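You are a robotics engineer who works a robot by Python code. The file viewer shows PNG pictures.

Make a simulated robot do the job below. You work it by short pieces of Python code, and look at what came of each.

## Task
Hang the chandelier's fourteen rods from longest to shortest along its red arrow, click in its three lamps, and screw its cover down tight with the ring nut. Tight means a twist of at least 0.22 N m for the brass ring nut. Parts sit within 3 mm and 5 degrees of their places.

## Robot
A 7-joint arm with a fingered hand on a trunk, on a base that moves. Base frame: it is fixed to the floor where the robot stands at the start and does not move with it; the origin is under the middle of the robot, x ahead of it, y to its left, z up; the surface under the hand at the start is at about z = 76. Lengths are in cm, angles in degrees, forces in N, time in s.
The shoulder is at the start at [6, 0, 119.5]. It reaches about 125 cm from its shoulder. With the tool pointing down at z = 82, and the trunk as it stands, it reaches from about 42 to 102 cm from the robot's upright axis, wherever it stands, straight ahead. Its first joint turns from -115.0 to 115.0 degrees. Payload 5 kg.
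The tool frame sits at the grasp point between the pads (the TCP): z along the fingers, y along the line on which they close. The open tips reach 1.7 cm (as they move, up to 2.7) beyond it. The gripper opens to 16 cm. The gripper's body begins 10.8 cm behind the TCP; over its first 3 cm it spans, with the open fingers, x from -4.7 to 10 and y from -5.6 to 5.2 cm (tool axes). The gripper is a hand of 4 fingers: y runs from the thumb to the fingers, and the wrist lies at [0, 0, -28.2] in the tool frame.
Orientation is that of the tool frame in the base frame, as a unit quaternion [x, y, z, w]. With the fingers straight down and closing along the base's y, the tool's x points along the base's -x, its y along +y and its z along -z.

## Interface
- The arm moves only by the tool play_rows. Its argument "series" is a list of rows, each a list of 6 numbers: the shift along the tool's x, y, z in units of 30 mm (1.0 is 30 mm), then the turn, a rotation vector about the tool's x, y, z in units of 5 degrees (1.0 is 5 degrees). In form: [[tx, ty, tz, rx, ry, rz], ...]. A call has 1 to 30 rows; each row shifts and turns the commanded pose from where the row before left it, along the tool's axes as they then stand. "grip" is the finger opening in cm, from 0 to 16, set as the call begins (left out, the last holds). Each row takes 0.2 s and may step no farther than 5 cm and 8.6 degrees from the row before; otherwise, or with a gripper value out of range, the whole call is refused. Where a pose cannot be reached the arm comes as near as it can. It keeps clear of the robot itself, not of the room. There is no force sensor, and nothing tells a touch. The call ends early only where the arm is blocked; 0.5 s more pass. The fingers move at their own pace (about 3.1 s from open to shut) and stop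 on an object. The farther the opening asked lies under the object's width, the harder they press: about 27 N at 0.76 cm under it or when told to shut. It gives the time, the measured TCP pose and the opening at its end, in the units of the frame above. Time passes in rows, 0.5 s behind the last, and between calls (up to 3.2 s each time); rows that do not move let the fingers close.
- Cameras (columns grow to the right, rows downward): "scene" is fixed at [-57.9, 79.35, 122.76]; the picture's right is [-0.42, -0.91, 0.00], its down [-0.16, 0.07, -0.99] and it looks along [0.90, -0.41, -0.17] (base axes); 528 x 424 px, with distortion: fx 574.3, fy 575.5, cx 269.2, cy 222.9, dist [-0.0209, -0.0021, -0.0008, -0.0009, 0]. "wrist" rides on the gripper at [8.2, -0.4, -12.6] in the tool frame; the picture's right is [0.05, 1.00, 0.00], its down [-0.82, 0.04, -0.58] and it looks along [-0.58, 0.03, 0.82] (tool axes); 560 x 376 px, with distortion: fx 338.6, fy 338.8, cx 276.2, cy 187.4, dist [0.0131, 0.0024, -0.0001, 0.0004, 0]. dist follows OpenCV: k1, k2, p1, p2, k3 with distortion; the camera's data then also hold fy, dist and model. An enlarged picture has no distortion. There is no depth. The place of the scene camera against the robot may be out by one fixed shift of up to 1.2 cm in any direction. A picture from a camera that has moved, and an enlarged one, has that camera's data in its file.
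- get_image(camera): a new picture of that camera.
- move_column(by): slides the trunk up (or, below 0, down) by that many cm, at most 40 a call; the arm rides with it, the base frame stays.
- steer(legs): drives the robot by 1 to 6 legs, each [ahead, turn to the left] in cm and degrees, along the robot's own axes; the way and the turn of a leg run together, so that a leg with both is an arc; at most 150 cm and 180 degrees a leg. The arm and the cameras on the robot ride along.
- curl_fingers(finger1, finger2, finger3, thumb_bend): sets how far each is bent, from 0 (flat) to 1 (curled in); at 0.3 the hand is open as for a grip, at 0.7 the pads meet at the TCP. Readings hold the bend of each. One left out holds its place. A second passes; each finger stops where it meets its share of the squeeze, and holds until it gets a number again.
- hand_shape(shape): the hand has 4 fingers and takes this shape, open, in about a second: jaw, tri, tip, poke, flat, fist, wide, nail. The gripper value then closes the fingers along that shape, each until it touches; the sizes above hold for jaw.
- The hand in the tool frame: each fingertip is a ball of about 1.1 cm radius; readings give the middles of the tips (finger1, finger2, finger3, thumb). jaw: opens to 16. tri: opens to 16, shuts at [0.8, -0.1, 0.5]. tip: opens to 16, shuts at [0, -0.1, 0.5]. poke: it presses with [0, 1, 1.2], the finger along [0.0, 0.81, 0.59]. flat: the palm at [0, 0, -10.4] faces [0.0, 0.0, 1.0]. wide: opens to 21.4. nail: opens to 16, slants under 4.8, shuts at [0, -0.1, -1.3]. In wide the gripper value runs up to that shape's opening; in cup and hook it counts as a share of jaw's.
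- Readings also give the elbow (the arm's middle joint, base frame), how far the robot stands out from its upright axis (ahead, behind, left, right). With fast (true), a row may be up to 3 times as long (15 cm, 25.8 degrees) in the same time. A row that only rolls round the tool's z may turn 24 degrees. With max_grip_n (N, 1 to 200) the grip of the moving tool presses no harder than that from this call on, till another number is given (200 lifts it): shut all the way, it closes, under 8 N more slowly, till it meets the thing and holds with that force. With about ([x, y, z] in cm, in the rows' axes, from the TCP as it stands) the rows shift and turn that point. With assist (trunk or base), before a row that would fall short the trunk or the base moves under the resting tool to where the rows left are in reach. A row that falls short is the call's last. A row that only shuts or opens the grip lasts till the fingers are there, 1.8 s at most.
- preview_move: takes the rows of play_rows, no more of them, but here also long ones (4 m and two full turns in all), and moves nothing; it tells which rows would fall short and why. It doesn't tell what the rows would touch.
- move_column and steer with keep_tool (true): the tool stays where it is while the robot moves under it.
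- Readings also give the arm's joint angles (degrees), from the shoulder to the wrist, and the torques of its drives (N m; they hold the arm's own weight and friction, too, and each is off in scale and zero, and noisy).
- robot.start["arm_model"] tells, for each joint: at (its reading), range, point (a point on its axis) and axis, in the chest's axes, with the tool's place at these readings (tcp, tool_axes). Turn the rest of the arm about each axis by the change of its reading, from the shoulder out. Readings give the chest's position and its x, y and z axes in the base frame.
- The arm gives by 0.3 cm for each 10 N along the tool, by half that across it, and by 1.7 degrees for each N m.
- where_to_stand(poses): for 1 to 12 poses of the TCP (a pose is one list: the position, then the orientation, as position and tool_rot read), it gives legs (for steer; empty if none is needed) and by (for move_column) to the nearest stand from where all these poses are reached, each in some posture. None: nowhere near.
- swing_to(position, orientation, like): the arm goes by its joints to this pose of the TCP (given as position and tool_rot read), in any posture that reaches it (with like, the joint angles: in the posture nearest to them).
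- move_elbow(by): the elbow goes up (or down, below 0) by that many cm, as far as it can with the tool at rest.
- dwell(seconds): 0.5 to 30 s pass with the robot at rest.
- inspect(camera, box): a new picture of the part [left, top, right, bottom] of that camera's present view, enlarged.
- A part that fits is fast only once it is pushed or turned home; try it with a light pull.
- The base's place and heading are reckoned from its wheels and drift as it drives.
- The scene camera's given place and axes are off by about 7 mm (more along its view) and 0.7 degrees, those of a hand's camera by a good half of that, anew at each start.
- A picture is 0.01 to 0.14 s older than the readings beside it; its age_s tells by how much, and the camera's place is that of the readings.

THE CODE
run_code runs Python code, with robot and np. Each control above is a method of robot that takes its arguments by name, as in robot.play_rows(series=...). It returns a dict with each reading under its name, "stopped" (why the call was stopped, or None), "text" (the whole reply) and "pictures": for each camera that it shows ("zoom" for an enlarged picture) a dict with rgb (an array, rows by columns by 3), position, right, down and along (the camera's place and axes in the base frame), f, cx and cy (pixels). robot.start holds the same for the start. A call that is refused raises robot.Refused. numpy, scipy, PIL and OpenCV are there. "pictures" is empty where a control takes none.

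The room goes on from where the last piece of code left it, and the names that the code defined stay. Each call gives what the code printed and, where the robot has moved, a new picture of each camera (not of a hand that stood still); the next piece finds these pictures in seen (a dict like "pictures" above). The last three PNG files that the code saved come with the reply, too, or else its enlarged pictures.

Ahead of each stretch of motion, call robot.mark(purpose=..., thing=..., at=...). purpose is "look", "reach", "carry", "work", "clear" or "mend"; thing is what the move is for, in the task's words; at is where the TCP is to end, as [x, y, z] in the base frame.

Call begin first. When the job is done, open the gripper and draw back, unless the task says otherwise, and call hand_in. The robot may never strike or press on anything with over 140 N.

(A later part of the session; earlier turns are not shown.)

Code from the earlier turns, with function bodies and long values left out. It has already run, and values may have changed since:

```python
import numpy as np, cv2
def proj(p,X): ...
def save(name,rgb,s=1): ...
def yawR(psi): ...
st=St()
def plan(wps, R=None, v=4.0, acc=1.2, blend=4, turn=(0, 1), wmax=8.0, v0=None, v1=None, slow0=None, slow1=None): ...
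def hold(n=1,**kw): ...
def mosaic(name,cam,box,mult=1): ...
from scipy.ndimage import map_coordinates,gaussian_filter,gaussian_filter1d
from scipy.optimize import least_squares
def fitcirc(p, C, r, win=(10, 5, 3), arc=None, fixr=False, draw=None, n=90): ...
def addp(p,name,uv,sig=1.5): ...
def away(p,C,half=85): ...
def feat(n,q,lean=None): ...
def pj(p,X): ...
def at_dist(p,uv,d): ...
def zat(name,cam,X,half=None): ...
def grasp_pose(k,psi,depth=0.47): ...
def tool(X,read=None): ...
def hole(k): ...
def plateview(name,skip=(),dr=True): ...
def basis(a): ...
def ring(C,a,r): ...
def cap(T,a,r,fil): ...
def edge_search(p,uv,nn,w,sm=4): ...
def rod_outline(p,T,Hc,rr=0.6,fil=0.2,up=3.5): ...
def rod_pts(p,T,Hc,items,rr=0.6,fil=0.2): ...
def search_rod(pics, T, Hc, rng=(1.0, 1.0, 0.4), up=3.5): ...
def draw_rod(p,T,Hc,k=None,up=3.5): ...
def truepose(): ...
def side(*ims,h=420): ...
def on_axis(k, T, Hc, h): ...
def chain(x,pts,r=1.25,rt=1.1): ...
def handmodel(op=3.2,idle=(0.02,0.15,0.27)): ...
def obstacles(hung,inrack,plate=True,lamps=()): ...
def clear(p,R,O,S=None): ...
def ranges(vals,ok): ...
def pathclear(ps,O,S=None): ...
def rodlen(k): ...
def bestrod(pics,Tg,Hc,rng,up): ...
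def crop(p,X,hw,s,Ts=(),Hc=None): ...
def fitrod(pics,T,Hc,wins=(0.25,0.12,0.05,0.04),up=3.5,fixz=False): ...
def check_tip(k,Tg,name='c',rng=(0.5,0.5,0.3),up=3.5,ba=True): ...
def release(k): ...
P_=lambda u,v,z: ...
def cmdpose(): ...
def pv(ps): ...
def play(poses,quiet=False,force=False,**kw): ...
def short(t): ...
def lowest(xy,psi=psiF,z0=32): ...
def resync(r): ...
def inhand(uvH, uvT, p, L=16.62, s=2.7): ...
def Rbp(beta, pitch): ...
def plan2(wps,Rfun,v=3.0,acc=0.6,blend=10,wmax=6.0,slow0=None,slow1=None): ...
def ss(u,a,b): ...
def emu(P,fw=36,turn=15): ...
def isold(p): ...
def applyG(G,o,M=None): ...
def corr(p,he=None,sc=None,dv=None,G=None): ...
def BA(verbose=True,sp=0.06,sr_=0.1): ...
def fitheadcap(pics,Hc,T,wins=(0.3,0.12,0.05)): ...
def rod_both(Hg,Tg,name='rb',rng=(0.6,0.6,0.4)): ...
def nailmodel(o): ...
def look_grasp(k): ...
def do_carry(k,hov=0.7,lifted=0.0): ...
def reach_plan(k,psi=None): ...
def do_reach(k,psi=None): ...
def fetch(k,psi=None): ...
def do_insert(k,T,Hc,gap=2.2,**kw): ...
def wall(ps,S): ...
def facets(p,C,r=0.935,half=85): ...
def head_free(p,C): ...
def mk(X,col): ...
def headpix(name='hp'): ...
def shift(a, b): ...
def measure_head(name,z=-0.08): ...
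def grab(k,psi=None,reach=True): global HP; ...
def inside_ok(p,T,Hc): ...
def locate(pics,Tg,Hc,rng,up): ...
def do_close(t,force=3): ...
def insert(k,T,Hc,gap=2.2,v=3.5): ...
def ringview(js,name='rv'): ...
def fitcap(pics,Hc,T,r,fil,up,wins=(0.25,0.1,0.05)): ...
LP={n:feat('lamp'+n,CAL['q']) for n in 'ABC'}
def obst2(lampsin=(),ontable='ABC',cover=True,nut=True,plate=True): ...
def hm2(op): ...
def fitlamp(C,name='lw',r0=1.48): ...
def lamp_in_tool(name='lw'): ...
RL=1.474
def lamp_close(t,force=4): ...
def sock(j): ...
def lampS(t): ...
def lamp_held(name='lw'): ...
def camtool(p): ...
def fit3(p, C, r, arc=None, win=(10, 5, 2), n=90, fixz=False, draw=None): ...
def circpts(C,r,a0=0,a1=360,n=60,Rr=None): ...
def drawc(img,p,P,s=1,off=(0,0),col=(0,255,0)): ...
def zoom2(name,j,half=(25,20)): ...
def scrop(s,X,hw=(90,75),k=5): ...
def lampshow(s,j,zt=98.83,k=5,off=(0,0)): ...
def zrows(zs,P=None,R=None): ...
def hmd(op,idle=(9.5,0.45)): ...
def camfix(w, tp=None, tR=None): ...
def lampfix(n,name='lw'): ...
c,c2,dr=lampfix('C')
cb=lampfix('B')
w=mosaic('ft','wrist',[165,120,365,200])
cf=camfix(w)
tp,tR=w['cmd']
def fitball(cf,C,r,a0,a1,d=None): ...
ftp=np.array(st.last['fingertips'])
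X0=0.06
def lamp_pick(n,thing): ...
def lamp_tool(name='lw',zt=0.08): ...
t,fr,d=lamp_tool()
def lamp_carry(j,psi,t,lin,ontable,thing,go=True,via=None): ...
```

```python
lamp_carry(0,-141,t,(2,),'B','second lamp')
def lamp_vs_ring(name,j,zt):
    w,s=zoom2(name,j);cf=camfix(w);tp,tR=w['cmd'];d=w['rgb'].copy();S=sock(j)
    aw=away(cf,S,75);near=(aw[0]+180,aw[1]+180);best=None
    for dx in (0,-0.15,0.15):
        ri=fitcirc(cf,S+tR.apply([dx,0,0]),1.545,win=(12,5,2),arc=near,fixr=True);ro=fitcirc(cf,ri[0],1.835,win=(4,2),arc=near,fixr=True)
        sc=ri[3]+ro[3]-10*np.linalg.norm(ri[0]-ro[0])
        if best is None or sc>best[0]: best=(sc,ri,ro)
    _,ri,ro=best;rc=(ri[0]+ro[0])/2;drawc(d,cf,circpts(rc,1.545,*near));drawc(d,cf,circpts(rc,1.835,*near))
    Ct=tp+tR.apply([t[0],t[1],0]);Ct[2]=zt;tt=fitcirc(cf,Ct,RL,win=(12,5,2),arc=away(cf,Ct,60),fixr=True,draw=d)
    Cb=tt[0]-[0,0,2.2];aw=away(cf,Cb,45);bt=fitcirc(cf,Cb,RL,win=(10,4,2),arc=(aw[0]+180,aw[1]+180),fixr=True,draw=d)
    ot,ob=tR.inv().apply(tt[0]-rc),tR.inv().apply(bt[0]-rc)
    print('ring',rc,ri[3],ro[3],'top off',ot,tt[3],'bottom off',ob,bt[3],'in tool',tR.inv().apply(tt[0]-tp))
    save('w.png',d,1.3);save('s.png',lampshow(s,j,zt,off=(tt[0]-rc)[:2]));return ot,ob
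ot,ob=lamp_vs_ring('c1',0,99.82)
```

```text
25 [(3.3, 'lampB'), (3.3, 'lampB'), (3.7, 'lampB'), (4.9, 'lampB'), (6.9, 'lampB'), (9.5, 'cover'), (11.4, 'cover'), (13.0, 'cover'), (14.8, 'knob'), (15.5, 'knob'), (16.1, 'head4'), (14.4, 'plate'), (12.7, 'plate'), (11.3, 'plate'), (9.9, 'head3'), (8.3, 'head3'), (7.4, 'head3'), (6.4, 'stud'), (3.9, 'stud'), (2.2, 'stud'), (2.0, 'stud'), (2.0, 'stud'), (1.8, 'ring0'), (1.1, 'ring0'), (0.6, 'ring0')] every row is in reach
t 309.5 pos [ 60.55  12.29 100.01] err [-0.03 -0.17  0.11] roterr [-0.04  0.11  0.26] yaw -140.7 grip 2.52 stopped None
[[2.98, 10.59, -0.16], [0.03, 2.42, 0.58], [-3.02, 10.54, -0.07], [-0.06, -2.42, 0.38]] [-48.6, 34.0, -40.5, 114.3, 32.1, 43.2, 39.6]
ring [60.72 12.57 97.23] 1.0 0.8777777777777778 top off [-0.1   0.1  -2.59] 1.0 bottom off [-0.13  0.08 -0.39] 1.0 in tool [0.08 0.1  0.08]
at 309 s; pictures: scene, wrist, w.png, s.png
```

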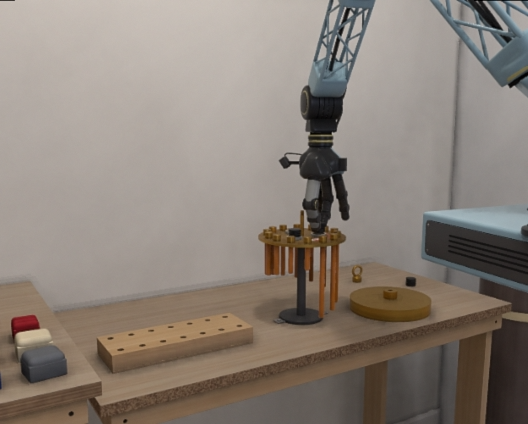

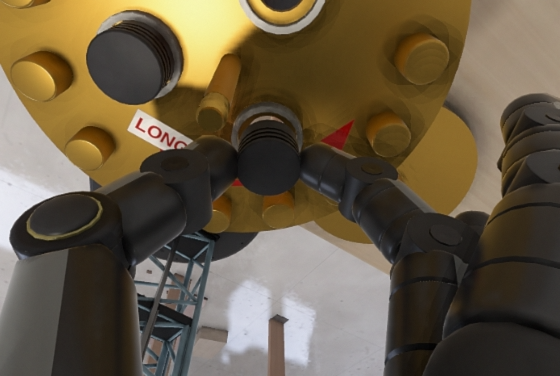

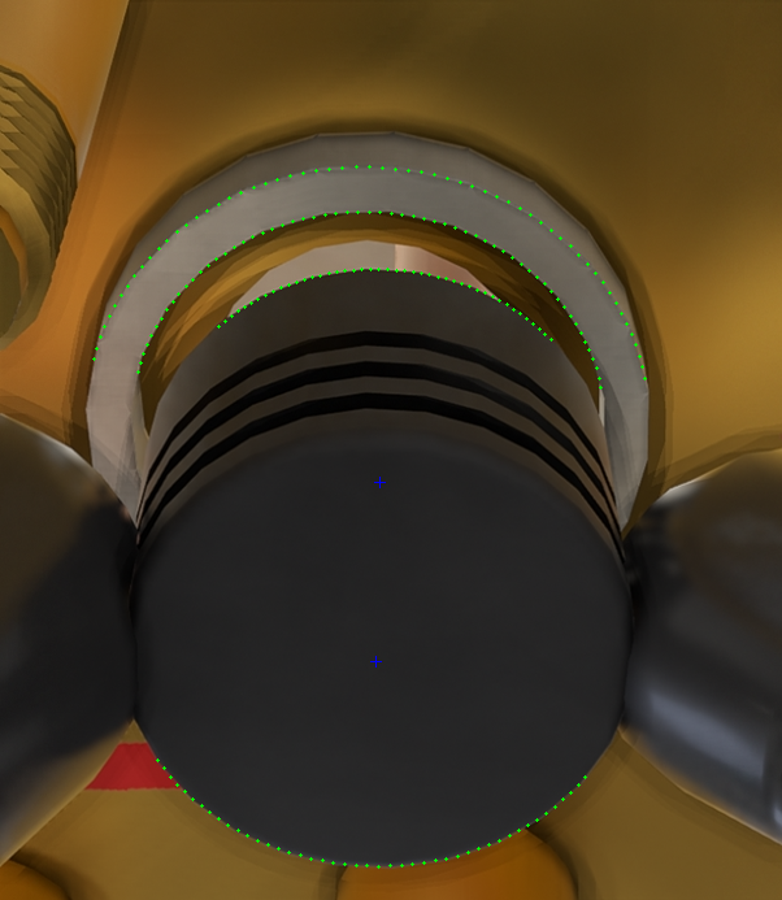

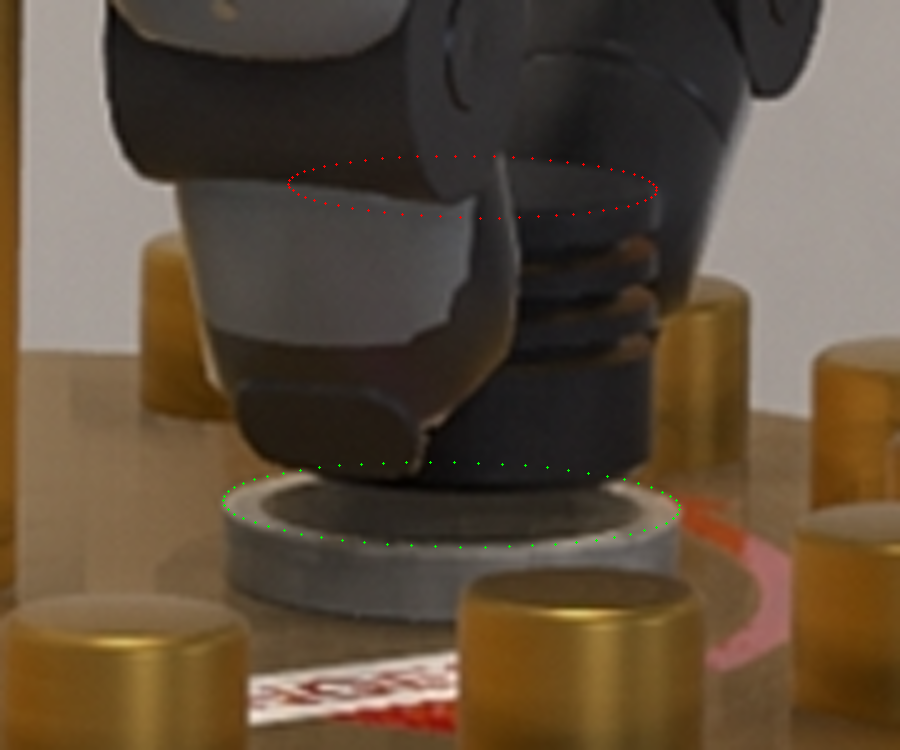

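```python
def lamp_enter(j,off,thing,name,dz=0.8):
    p1=st.p-st.R.apply([off[0],off[1],0]);p2=p1-[0,0,dz]
    robot.mark(purpose='carry',thing=thing,at=[float(x) for x in p2])
    ps=[((st.p+p1)/2,st.R)]+[(p1-[0,0,z],st.R) for z in (0.06,0.2,0.36,0.52,0.67,dz)]
    r=play(ps);print(r['fingertips'],r['joint torques'])
    w,s=zoom2(name,j);save('w.png',w['rgb']);save('s.png',lampshow(s,j,98.9))
lamp_enter(0,(-0.12,0.09),'second lamp','c2')
```

```text
t 311.1 pos [60.62 12.52 99.13] err [ 0.01 -0.08  0.03] roterr [-0.04  0.11  0.26] yaw -140.7 grip 2.52 stopped None
[[2.98, 10.59, -0.16], [0.03, 2.42, 0.58], [-3.02, 10.54, -0.07], [-0.06, -2.42, 0.38]] [0.31, -33.22, -5.15, -15.49, 0.6, -0.07, 0.16]
at 311 s; pictures: scene, wrist, w.png, s.png
```

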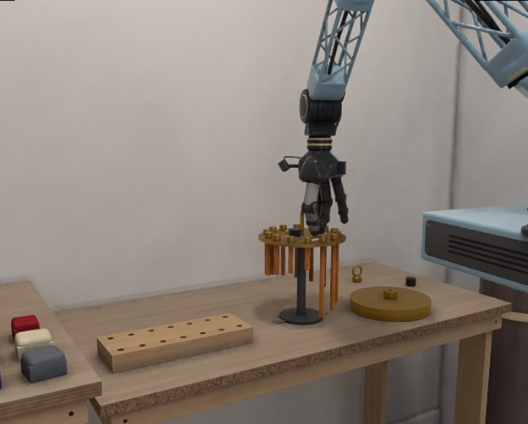

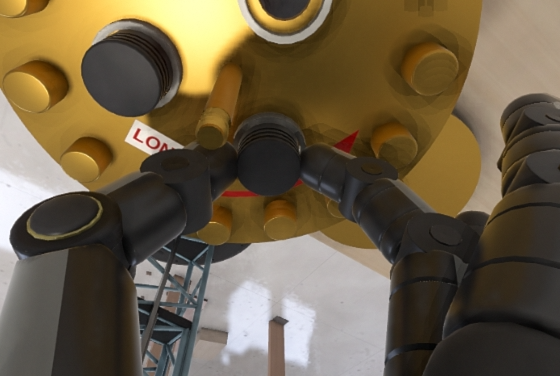

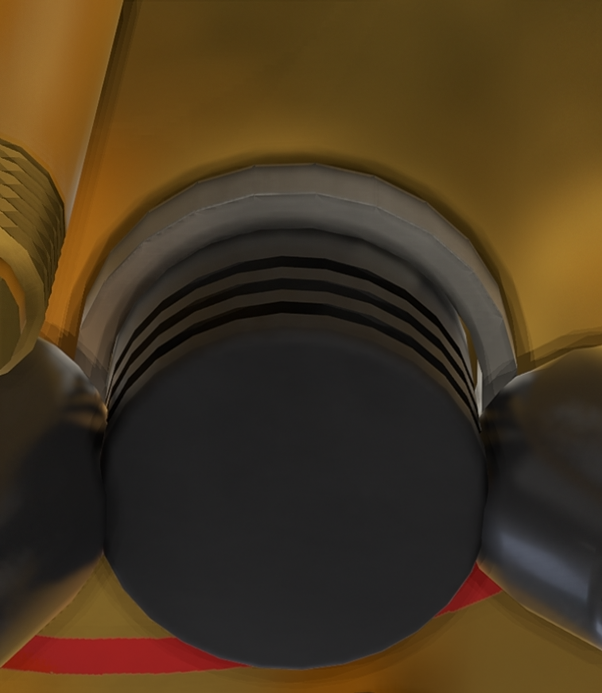

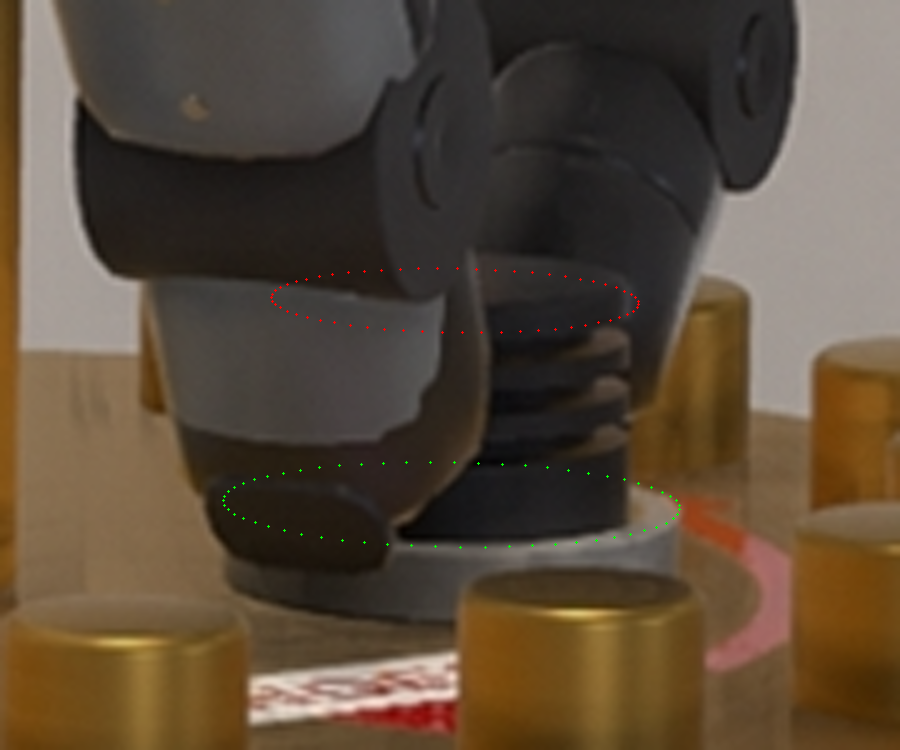

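```python
def lamp_press(j,thing,name,zh):
    robot.mark(purpose='work',thing=thing,at=[float(st.p[0]),float(st.p[1]),float(zh)])
    r=play(zrows([zh+0.08,zh+0.04,zh,zh-0.12,zh-0.3,zh-0.5,zh-0.72]),grip=0,max_grip_n=25)
    print(r['fingertips'],r['joint torques'])
    w1,s1=zoom2(name+'p',j)
    r=play(zrows([zh-0.45,zh-0.22,zh-0.05,zh+0.08,zh+0.18,zh+0.26]),grip=0,max_grip_n=4)
    print(r['fingertips'],r['joint torques'])
    w2,s2=zoom2(name+'q',j)
    save('w.png',side(w1['rgb'],w2['rgb'],h=690));save('s.png',np.hstack([lampshow(s1,j,98.9,k=4),lampshow(s2,j,98.9,k=4)]))
lamp_press(0,'second lamp','c3',98.98)
```

```text
t 312.7 pos [60.48 12.42 98.71] err [-0.13 -0.18  0.45] roterr [ 0.04 -0.11  0.05] yaw -141.0 grip 2.49 stopped None
[[3.0, 9.51, 0.48], [0.02, 2.31, 0.58], [-3.01, 9.43, 0.32], [0.04, -2.26, 0.38]] [-0.7, -25.56, -4.87, -13.71, 1.03, -0.52, 0.18]
t 314.4 pos [60.58 12.53 99.21] err [-0.03 -0.07 -0.03] roterr [0.11 0.04 0.05] yaw -141.0 grip 2.38 stopped None
[[3.02, 10.14, 0.04], [0.0, 2.38, 0.72], [-2.97, 10.27, 0.03], [0.04, -2.46, 0.48]] [-0.09, -35.86, -5.89, -17.28, 0.85, 0.11, 0.14]
at 314 s; pictures: scene, wrist, w.png, s.png
```

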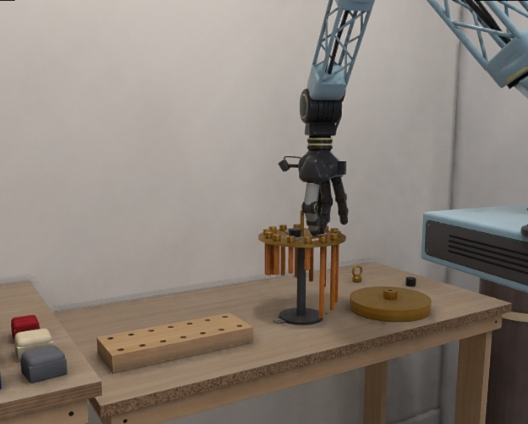

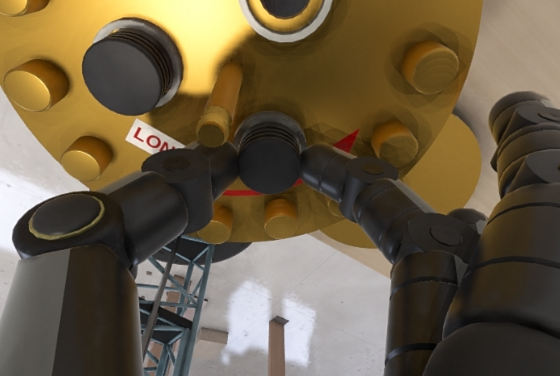

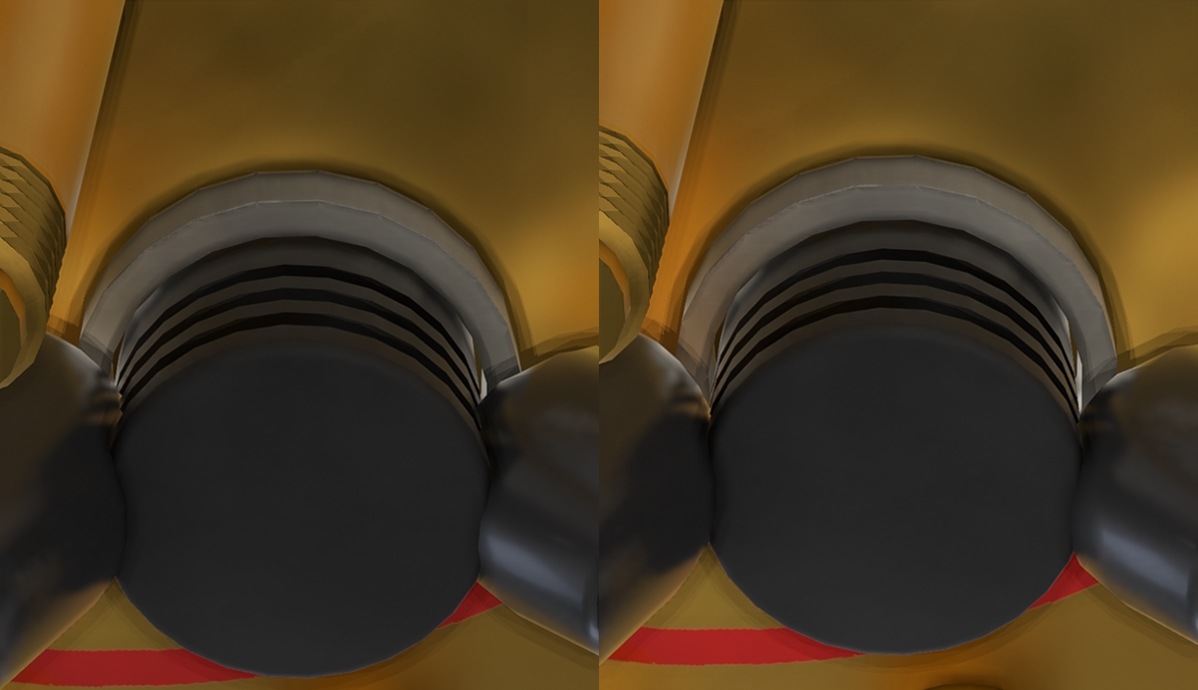

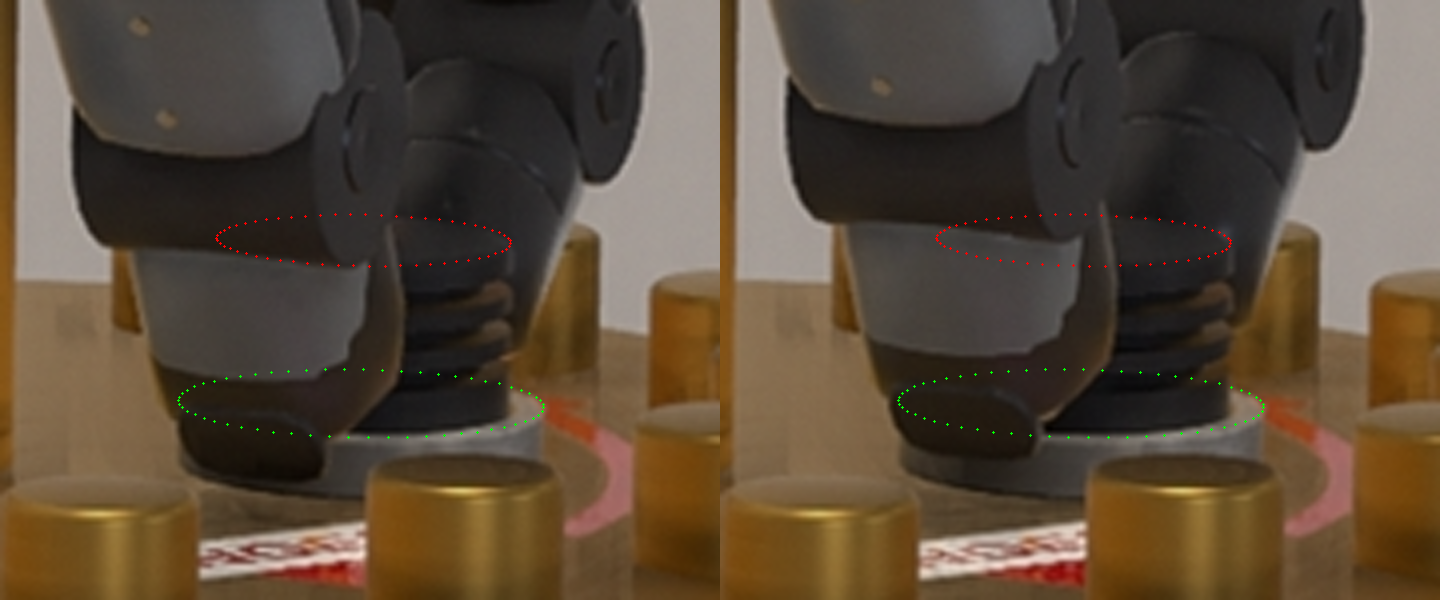

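```python
RB=yawR(-150);goal=np.r_[LP['B'][:2],81.0]
O=[o for o in obst2((2,0),'B') if o[0]!='rack1']
P0=st.p.copy()
ps=plan([np.r_[P0[:2],106],np.r_[64,-3,106],np.r_[goal[:2],92],goal],RB,v=4.2,acc=1.0,blend=5,turn=(0.2,0.85),slow0=(1.5,0.8),slow1=(1.5,0.8))
cl=[(round(float(clear(p,R,O,hm2(4.2))[0]),1),clear(p,R,O,hm2(4.2))[1]) for p,R in ps];print(cl,pv(ps)[:60])
assert min(c[0] for c in cl[3:])>0.9 and min(c[0] for c in cl)>0.15
robot.mark(purpose='clear',thing='second lamp',at=[float(P0[0]),float(P0[1]),float(P0[2])])
r=hold(1,grip=4.1,quiet=True);print(r['grip_width'],r['fingertips'])
robot.mark(purpose='reach',thing='third lamp',at=[float(x) for x in goal])
r=play(ps)
c,c2,dr=lampfix('B');print(c,c2);save('w.png',dr)
s=zat('pl','scene',[[62.3,16.1,98]],half=(42,25));save('s.png',s['rgb'],2)
```

```text
[(0.2, 'lamp@0'), (0.7, 'lamp@0'), (1.5, 'lamp@0'), (2.3, 'stud'), (3.8, 'stud'), (5.5, 'lamp@0'), (6.1, 'head3'), (7.7, 'head3'), (9.7, 'plate'), (11.6, 'plate'), (14.1, 'plate'), (16.6, 'plate'), (15.7, 'cover'), (14.4, 'lampB'), (12.0, 'lampB'), (8.5, 'lampB'), (5.5, 'lampB'), (3.5, 'lampB'), (2.5, 'lampB'), (1.9, 'lampB'), (1.4, 'lampB')] every row is in reach
4.11 [[2.93, 12.41, -1.36], [0.04, 3.07, 0.72], [-2.99, 12.28, -1.33], [-0.1, -3.24, 0.33]]
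t 320.7 pos [ 73.99 -27.34  81.04] err [ 0.06 -0.23  0.04] roterr [-0.28  0.16  0.27] yaw -149.7 grip 4.16 stopped None
(array([ 73.93, -26.93,  78.25]), np.float64(1.4744305953815282), 0.23296693001930271, 1.0) (array([ 73.93, -26.93,  78.25]), 1.474, 0.23021060790231934, 1.0)
at 321 s; pictures: scene, wrist, w.png, s.png
```

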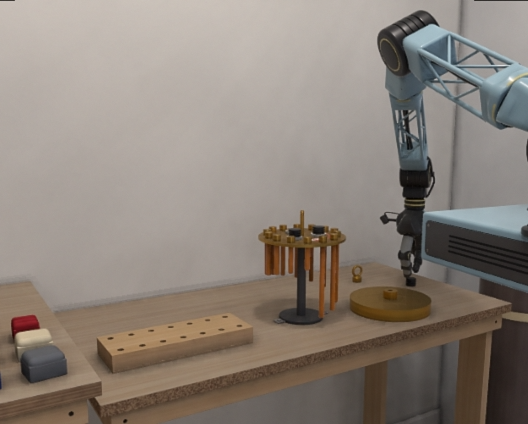

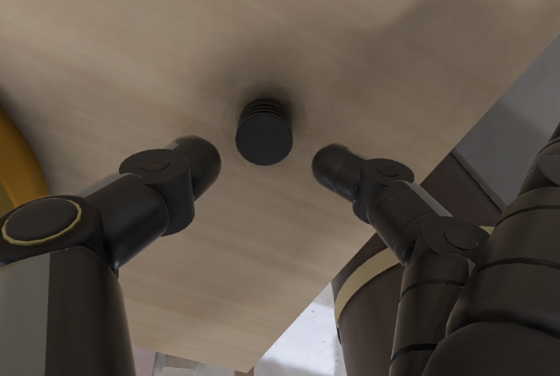

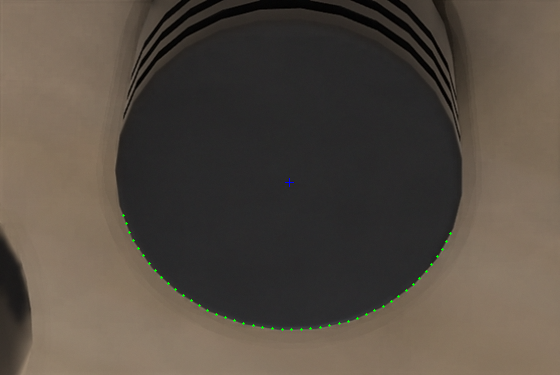

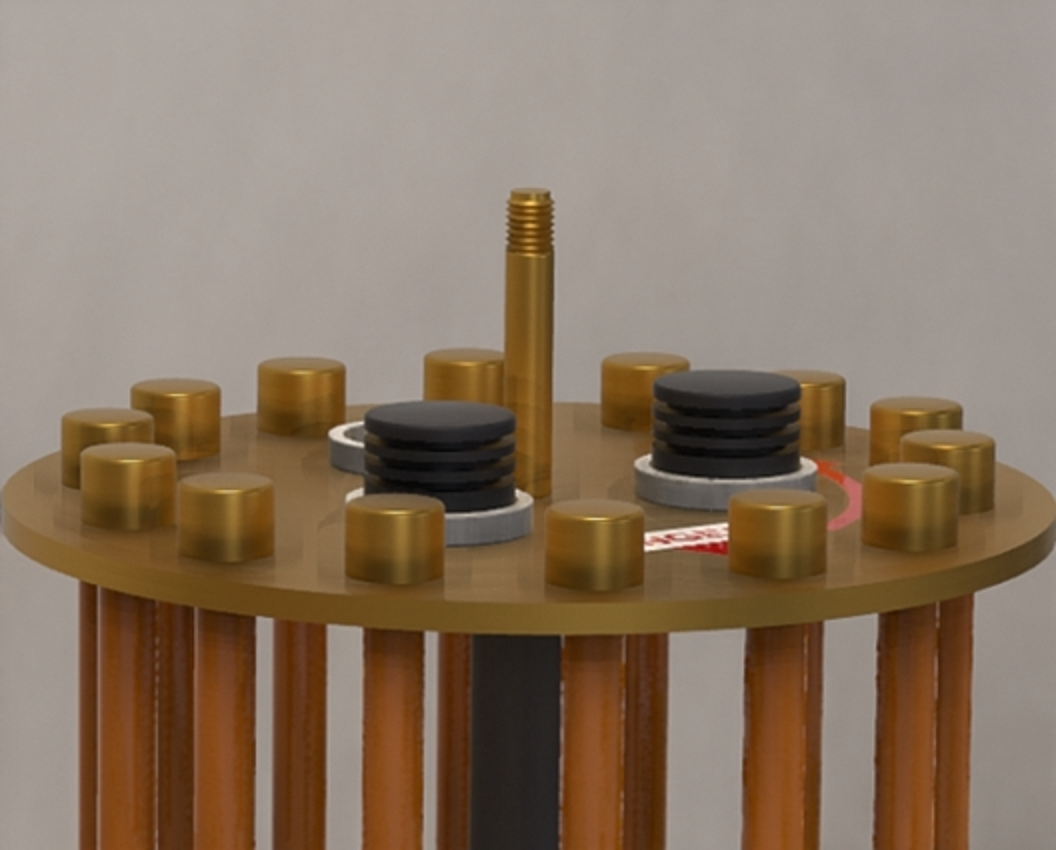

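```python
LP['B']=c2[0].copy()
lamp_pick('B','third lamp')
t,fr,d=lamp_tool();print(t,fr);save('w.png',d)
lamp_carry(1,-154,t,(2,0),'','third lamp',go=False)
```

```text
t 323.5 grip 2.39 [[2.98, 11.01, -0.27], [-0.01, 2.3, 0.67], [-3.0, 10.8, -0.16], [0.03, -2.6, 0.36]] [74.02, -27.2, 78.44] [ 73.88 -26.96  78.33]
[-0.03 -0.01  0.08] 1.0
26 [(8.2, 'cover'), (8.6, 'cover'), (9.1, 'cover'), (10.0, 'cover'), (11.2, 'cover'), (12.7, 'cover'), (13.6, 'cover'), (14.1, 'cover'), (15.2, 'cover'), (16.8, 'cover'), (15.4, 'plate'), (13.8, 'plate'), (12.2, 'plate'), (10.9, 'head4'), (9.4, 'head4'), (7.9, 'head4'), (7.3, 'head4'), (5.7, 'stud'), (3.7, 'stud'), (2.8, 'stud'), (2.0, 'stud'), (2.0, 'stud'), (2.0, 'stud'), (1.8, 'ring1'), (1.1, 'ring1'), (0.6, 'ring1')] every row is in reach
at 324 s; pictures: scene, wrist, w.png
```

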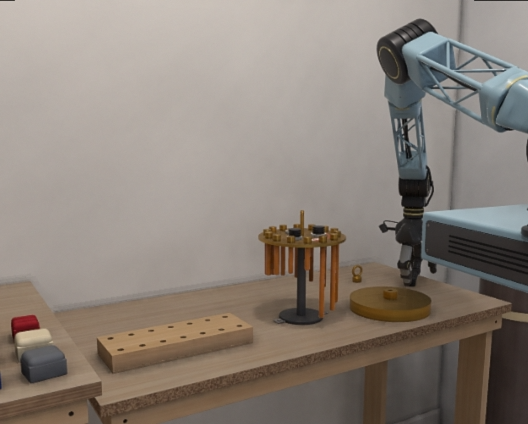

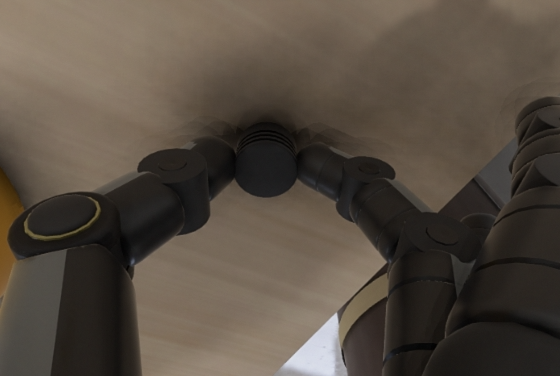

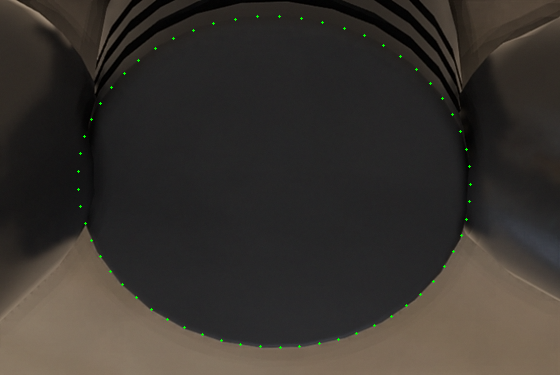

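```python
lamp_carry(1,-154,t,(2,0),'','third lamp')
ot,ob=lamp_vs_ring('b1',1,99.82)
```

```text
26 [(8.2, 'cover'), (8.6, 'cover'), (9.1, 'cover'), (10.0, 'cover'), (11.2, 'cover'), (12.7, 'cover'), (13.6, 'cover'), (14.1, 'cover'), (15.2, 'cover'), (16.8, 'cover'), (15.4, 'plate'), (13.8, 'plate'), (12.2, 'plate'), (10.9, 'head4'), (9.4, 'head4'), (7.9, 'head4'), (7.3, 'head4'), (5.7, 'stud'), (3.7, 'stud'), (2.8, 'stud'), (2.0, 'stud'), (2.0, 'stud'), (2.0, 'stud'), (1.8, 'ring1'), (1.1, 'ring1'), (0.6, 'ring1')] every row is in reach
t 329.1 pos [66.24 16.49 99.83] err [-0.07 -0.05 -0.07] roterr [0.09 0.14 0.02] yaw -154.0 grip 2.38 stopped None
[[2.97, 10.6, -0.1], [-0.01, 2.3, 0.67], [-3.01, 10.62, -0.11], [0.05, -2.54, 0.5]] [-49.4, 40.7, -42.1, 103.7, 35.2, 49.7, 54.3]
ring [66.27 16.51 97.23] 1.0 0.9 top off [ 0.03 -0.03 -2.59] 1.0 bottom off [ 0.01 -0.05 -0.39] 0.5666666666666667 in tool [-0.02 -0.02  0.08]
at 329 s; pictures: scene, wrist, w.png, s.png
```

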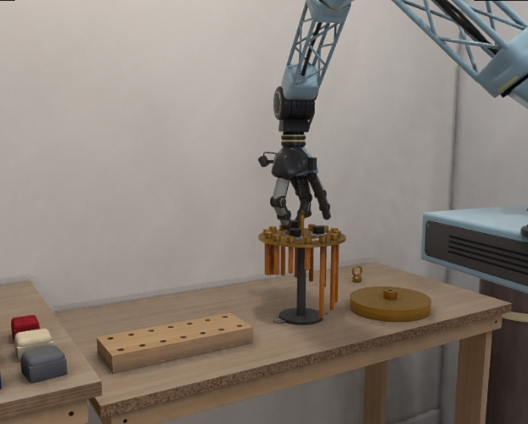

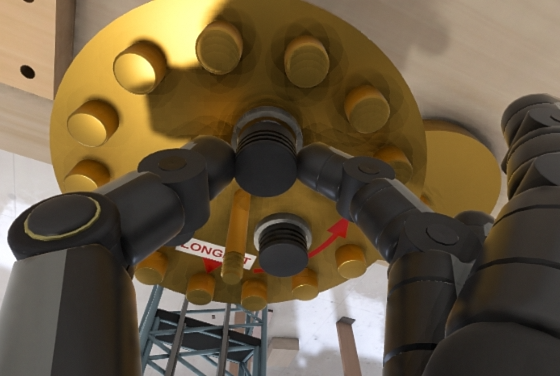

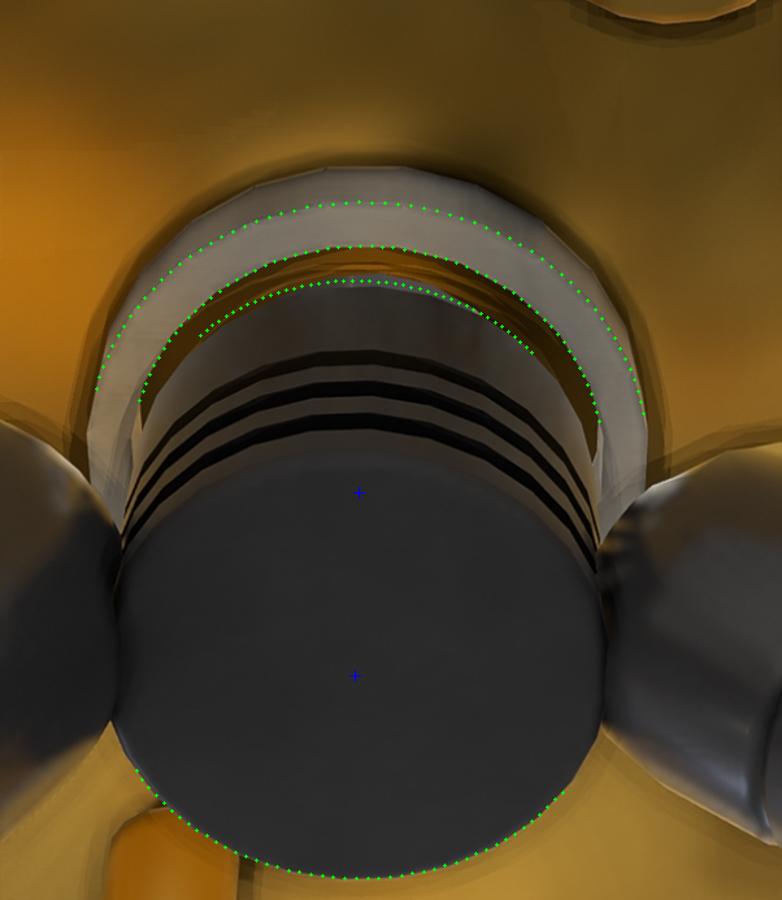

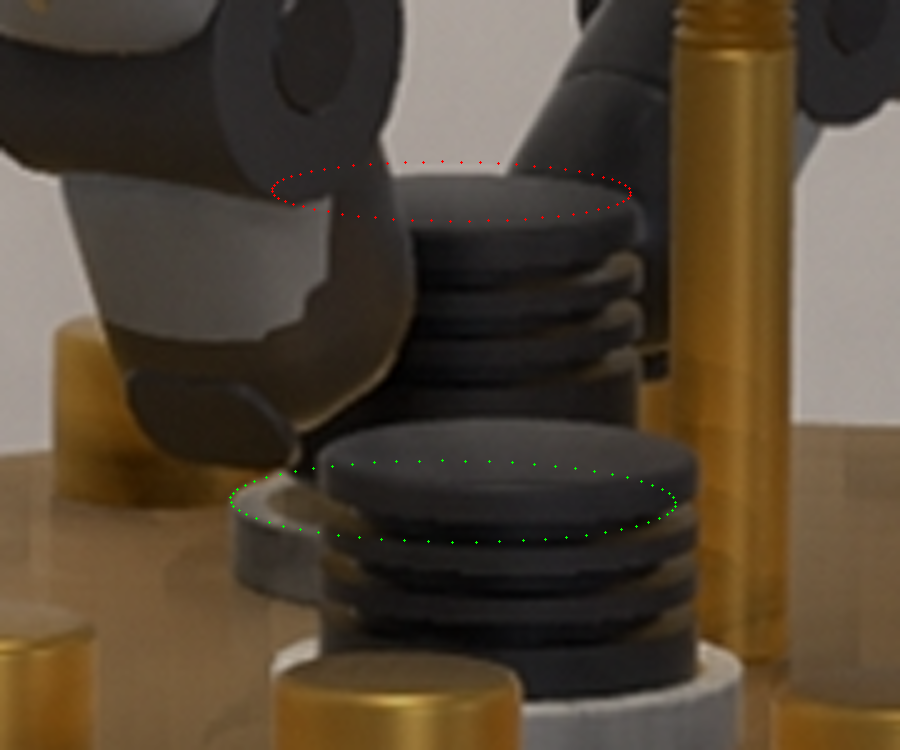

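```python
lamp_enter(1,(-0.05,-0.03),'third lamp','b2',dz=0.71)
```

```text
t 330.9 pos [66.41 16.46 99.13] err [ 0.05 -0.08 -0.06] roterr [0.11 0.03 0.02] yaw -154.0 grip 2.44 stopped None
[[2.97, 10.6, -0.1], [-0.01, 2.3, 0.67], [-3.01, 10.62, -0.11], [0.05, -2.54, 0.5]] [1.07, -36.94, -8.9, -16.14, 0.53, -0.13, 0.22]
at 331 s; pictures: scene, wrist, w.png, s.png
```

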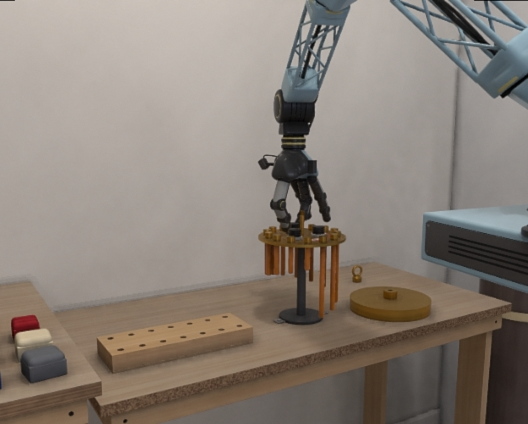

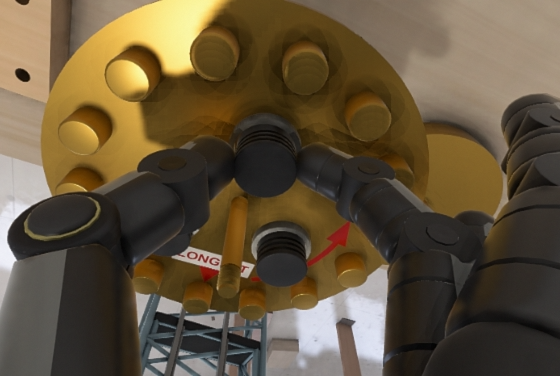

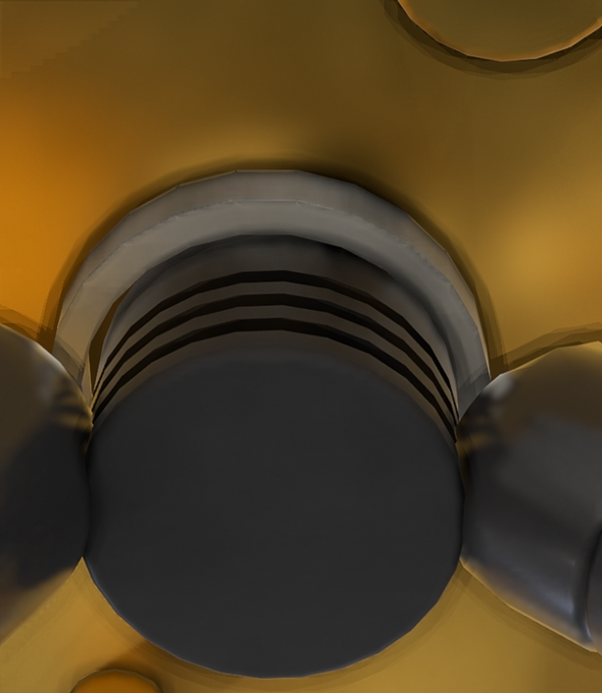

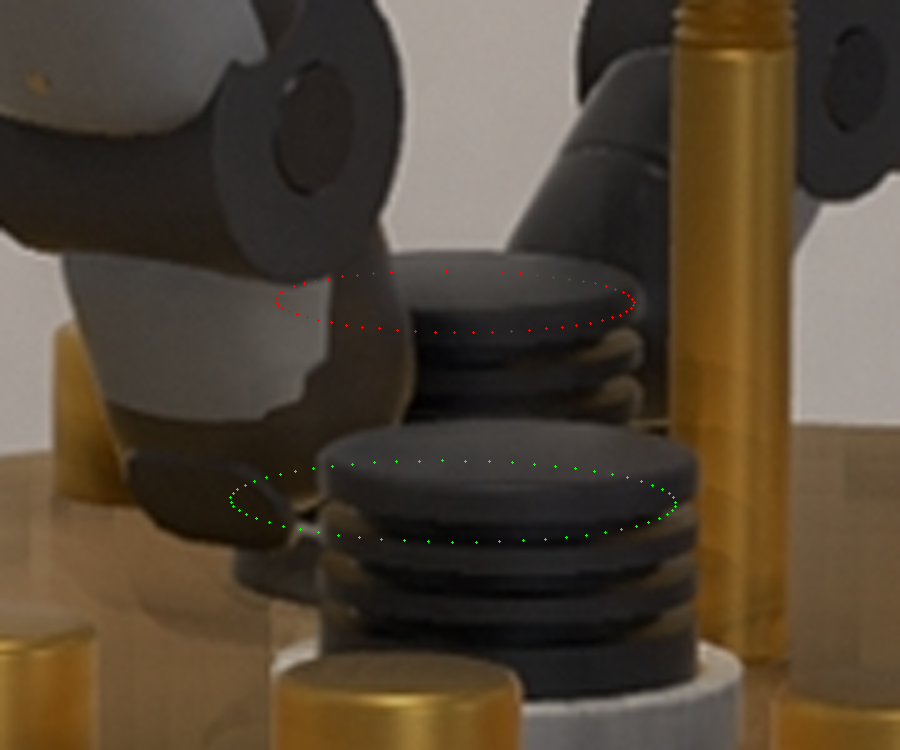

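```python
lamp_press(1,'third lamp','b3',99.02)
```

```text
t 332.5 pos [66.35 16.43 98.84] err [-0.01 -0.11  0.54] roterr [-0.09 -0.14  0.13] yaw -153.9 grip 2.48 stopped None
[[3.01, 9.51, 0.38], [-0.04, 2.22, 0.56], [-3.05, 9.59, 0.45], [-0.06, -2.49, 0.29]] [3.56, -29.16, -7.22, -13.05, -0.11, -0.89, 0.29]
t 334.2 pos [66.41 16.52 99.1 ] err [ 0.05 -0.02 -0.18] roterr [-0.11 -0.03  0.13] yaw -153.9 grip 2.38 stopped None
[[3.01, 10.27, 0.22], [-0.08, 2.27, 0.73], [-2.95, 10.23, 0.08], [0.04, -2.56, 0.35]] [2.22, -39.78, -9.38, -17.47, 0.43, -0.33, 0.21]
at 334 s; pictures: scene, wrist, w.png, s.png
```

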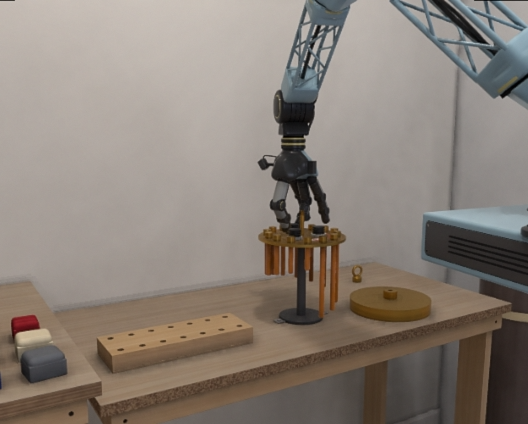

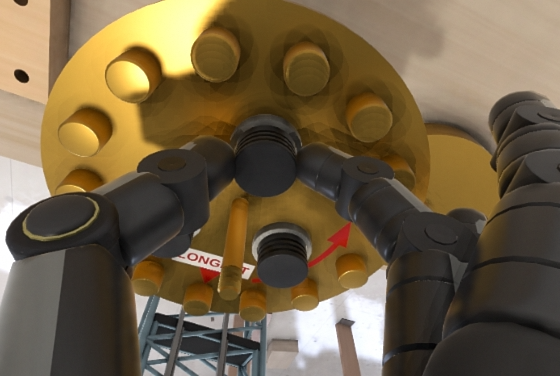

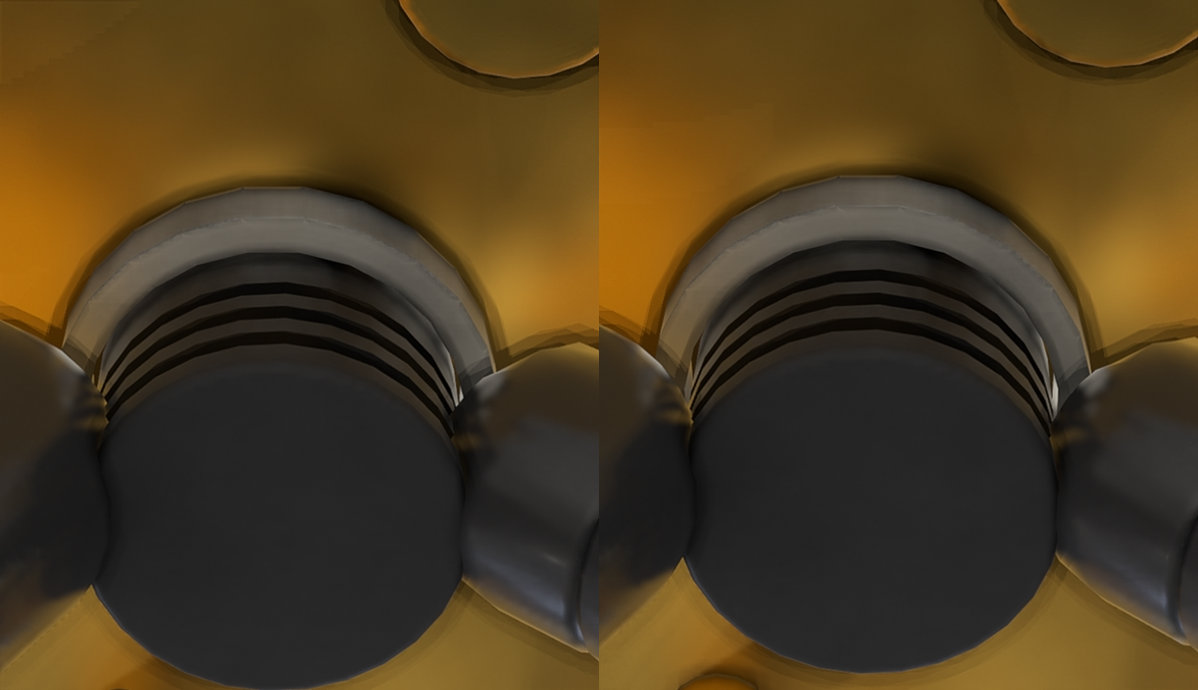

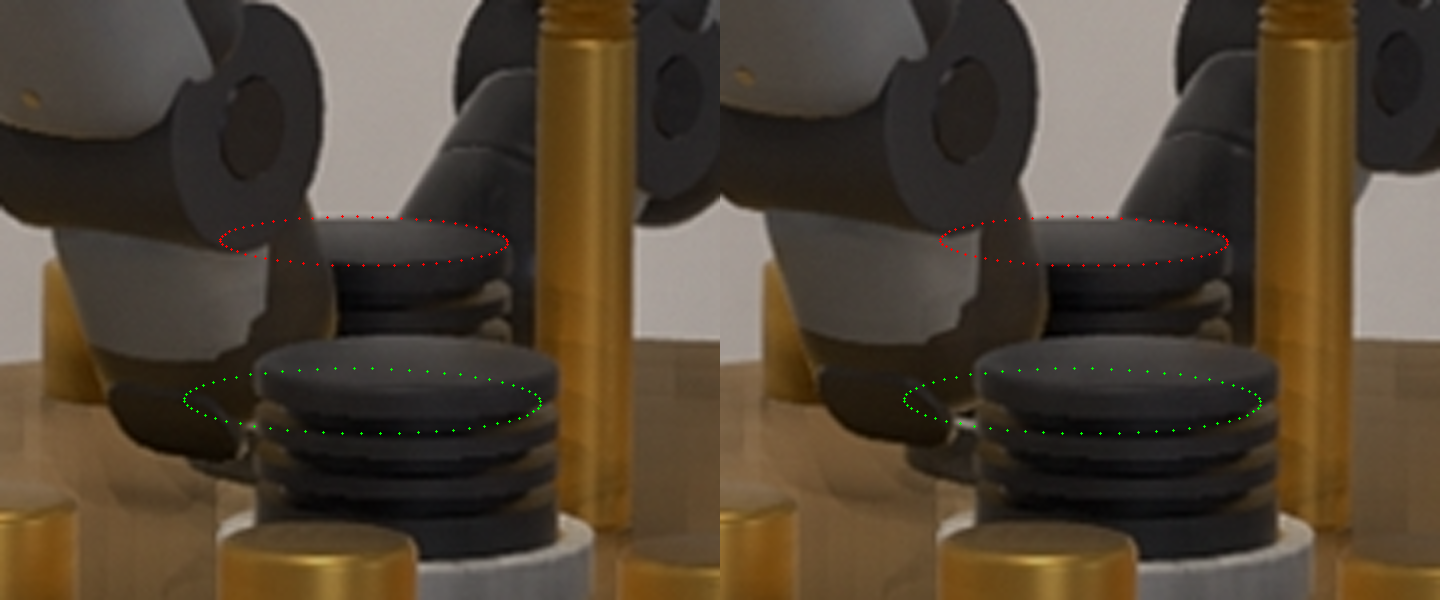

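```python
O=[o for o in obst2((2,0,1),'') if o[0]!='rack1']
P0=st.p.copy();top=np.r_[P0[:2],107.0]
ps=plan([top],v=2.5,acc=1.0,slow0=(1.0,0.8))
cl=[(round(float(clear(p,R,O,hm2(4.1))[0]),1),clear(p,R,O,hm2(4.1))[1]) for p,R in ps];print(cl,pv(ps)[:60])
assert min(c[0] for c in cl)>0.15
robot.mark(purpose='clear',thing='third lamp',at=[float(x) for x in top])
r=hold(1,grip=4.1,quiet=True);print(r['grip_width'],r['fingertips'])
r=play(ps)
s=zat('pl','scene',[[62.3,16.1,98]],half=(42,25));save('s.png',s['rgb'],2)
w=mosaic('plw','wrist',[120,0,440,260],mult=2);save('w.png',w['rgb'])
```

```text
[(0.4, 'lamp@1'), (0.9, 'lamp@1'), (2.1, 'lamp@1'), (2.9, 'stud'), (3.7, 'stud'), (4.0, 'stud')] every row is in reach
4.08 [[2.94, 12.35, -1.43], [-0.01, 3.11, 0.59], [-2.97, 12.18, -1.21], [-0.05, -3.28, 0.4]]
t 337.7 pos [ 66.54  16.33 107.  ] err [ 0.18 -0.21  0.  ] roterr [-0.   -0.    0.13] yaw -153.9 grip 4.08 stopped None
at 338 s; pictures: scene, wrist, s.png, w.png
```

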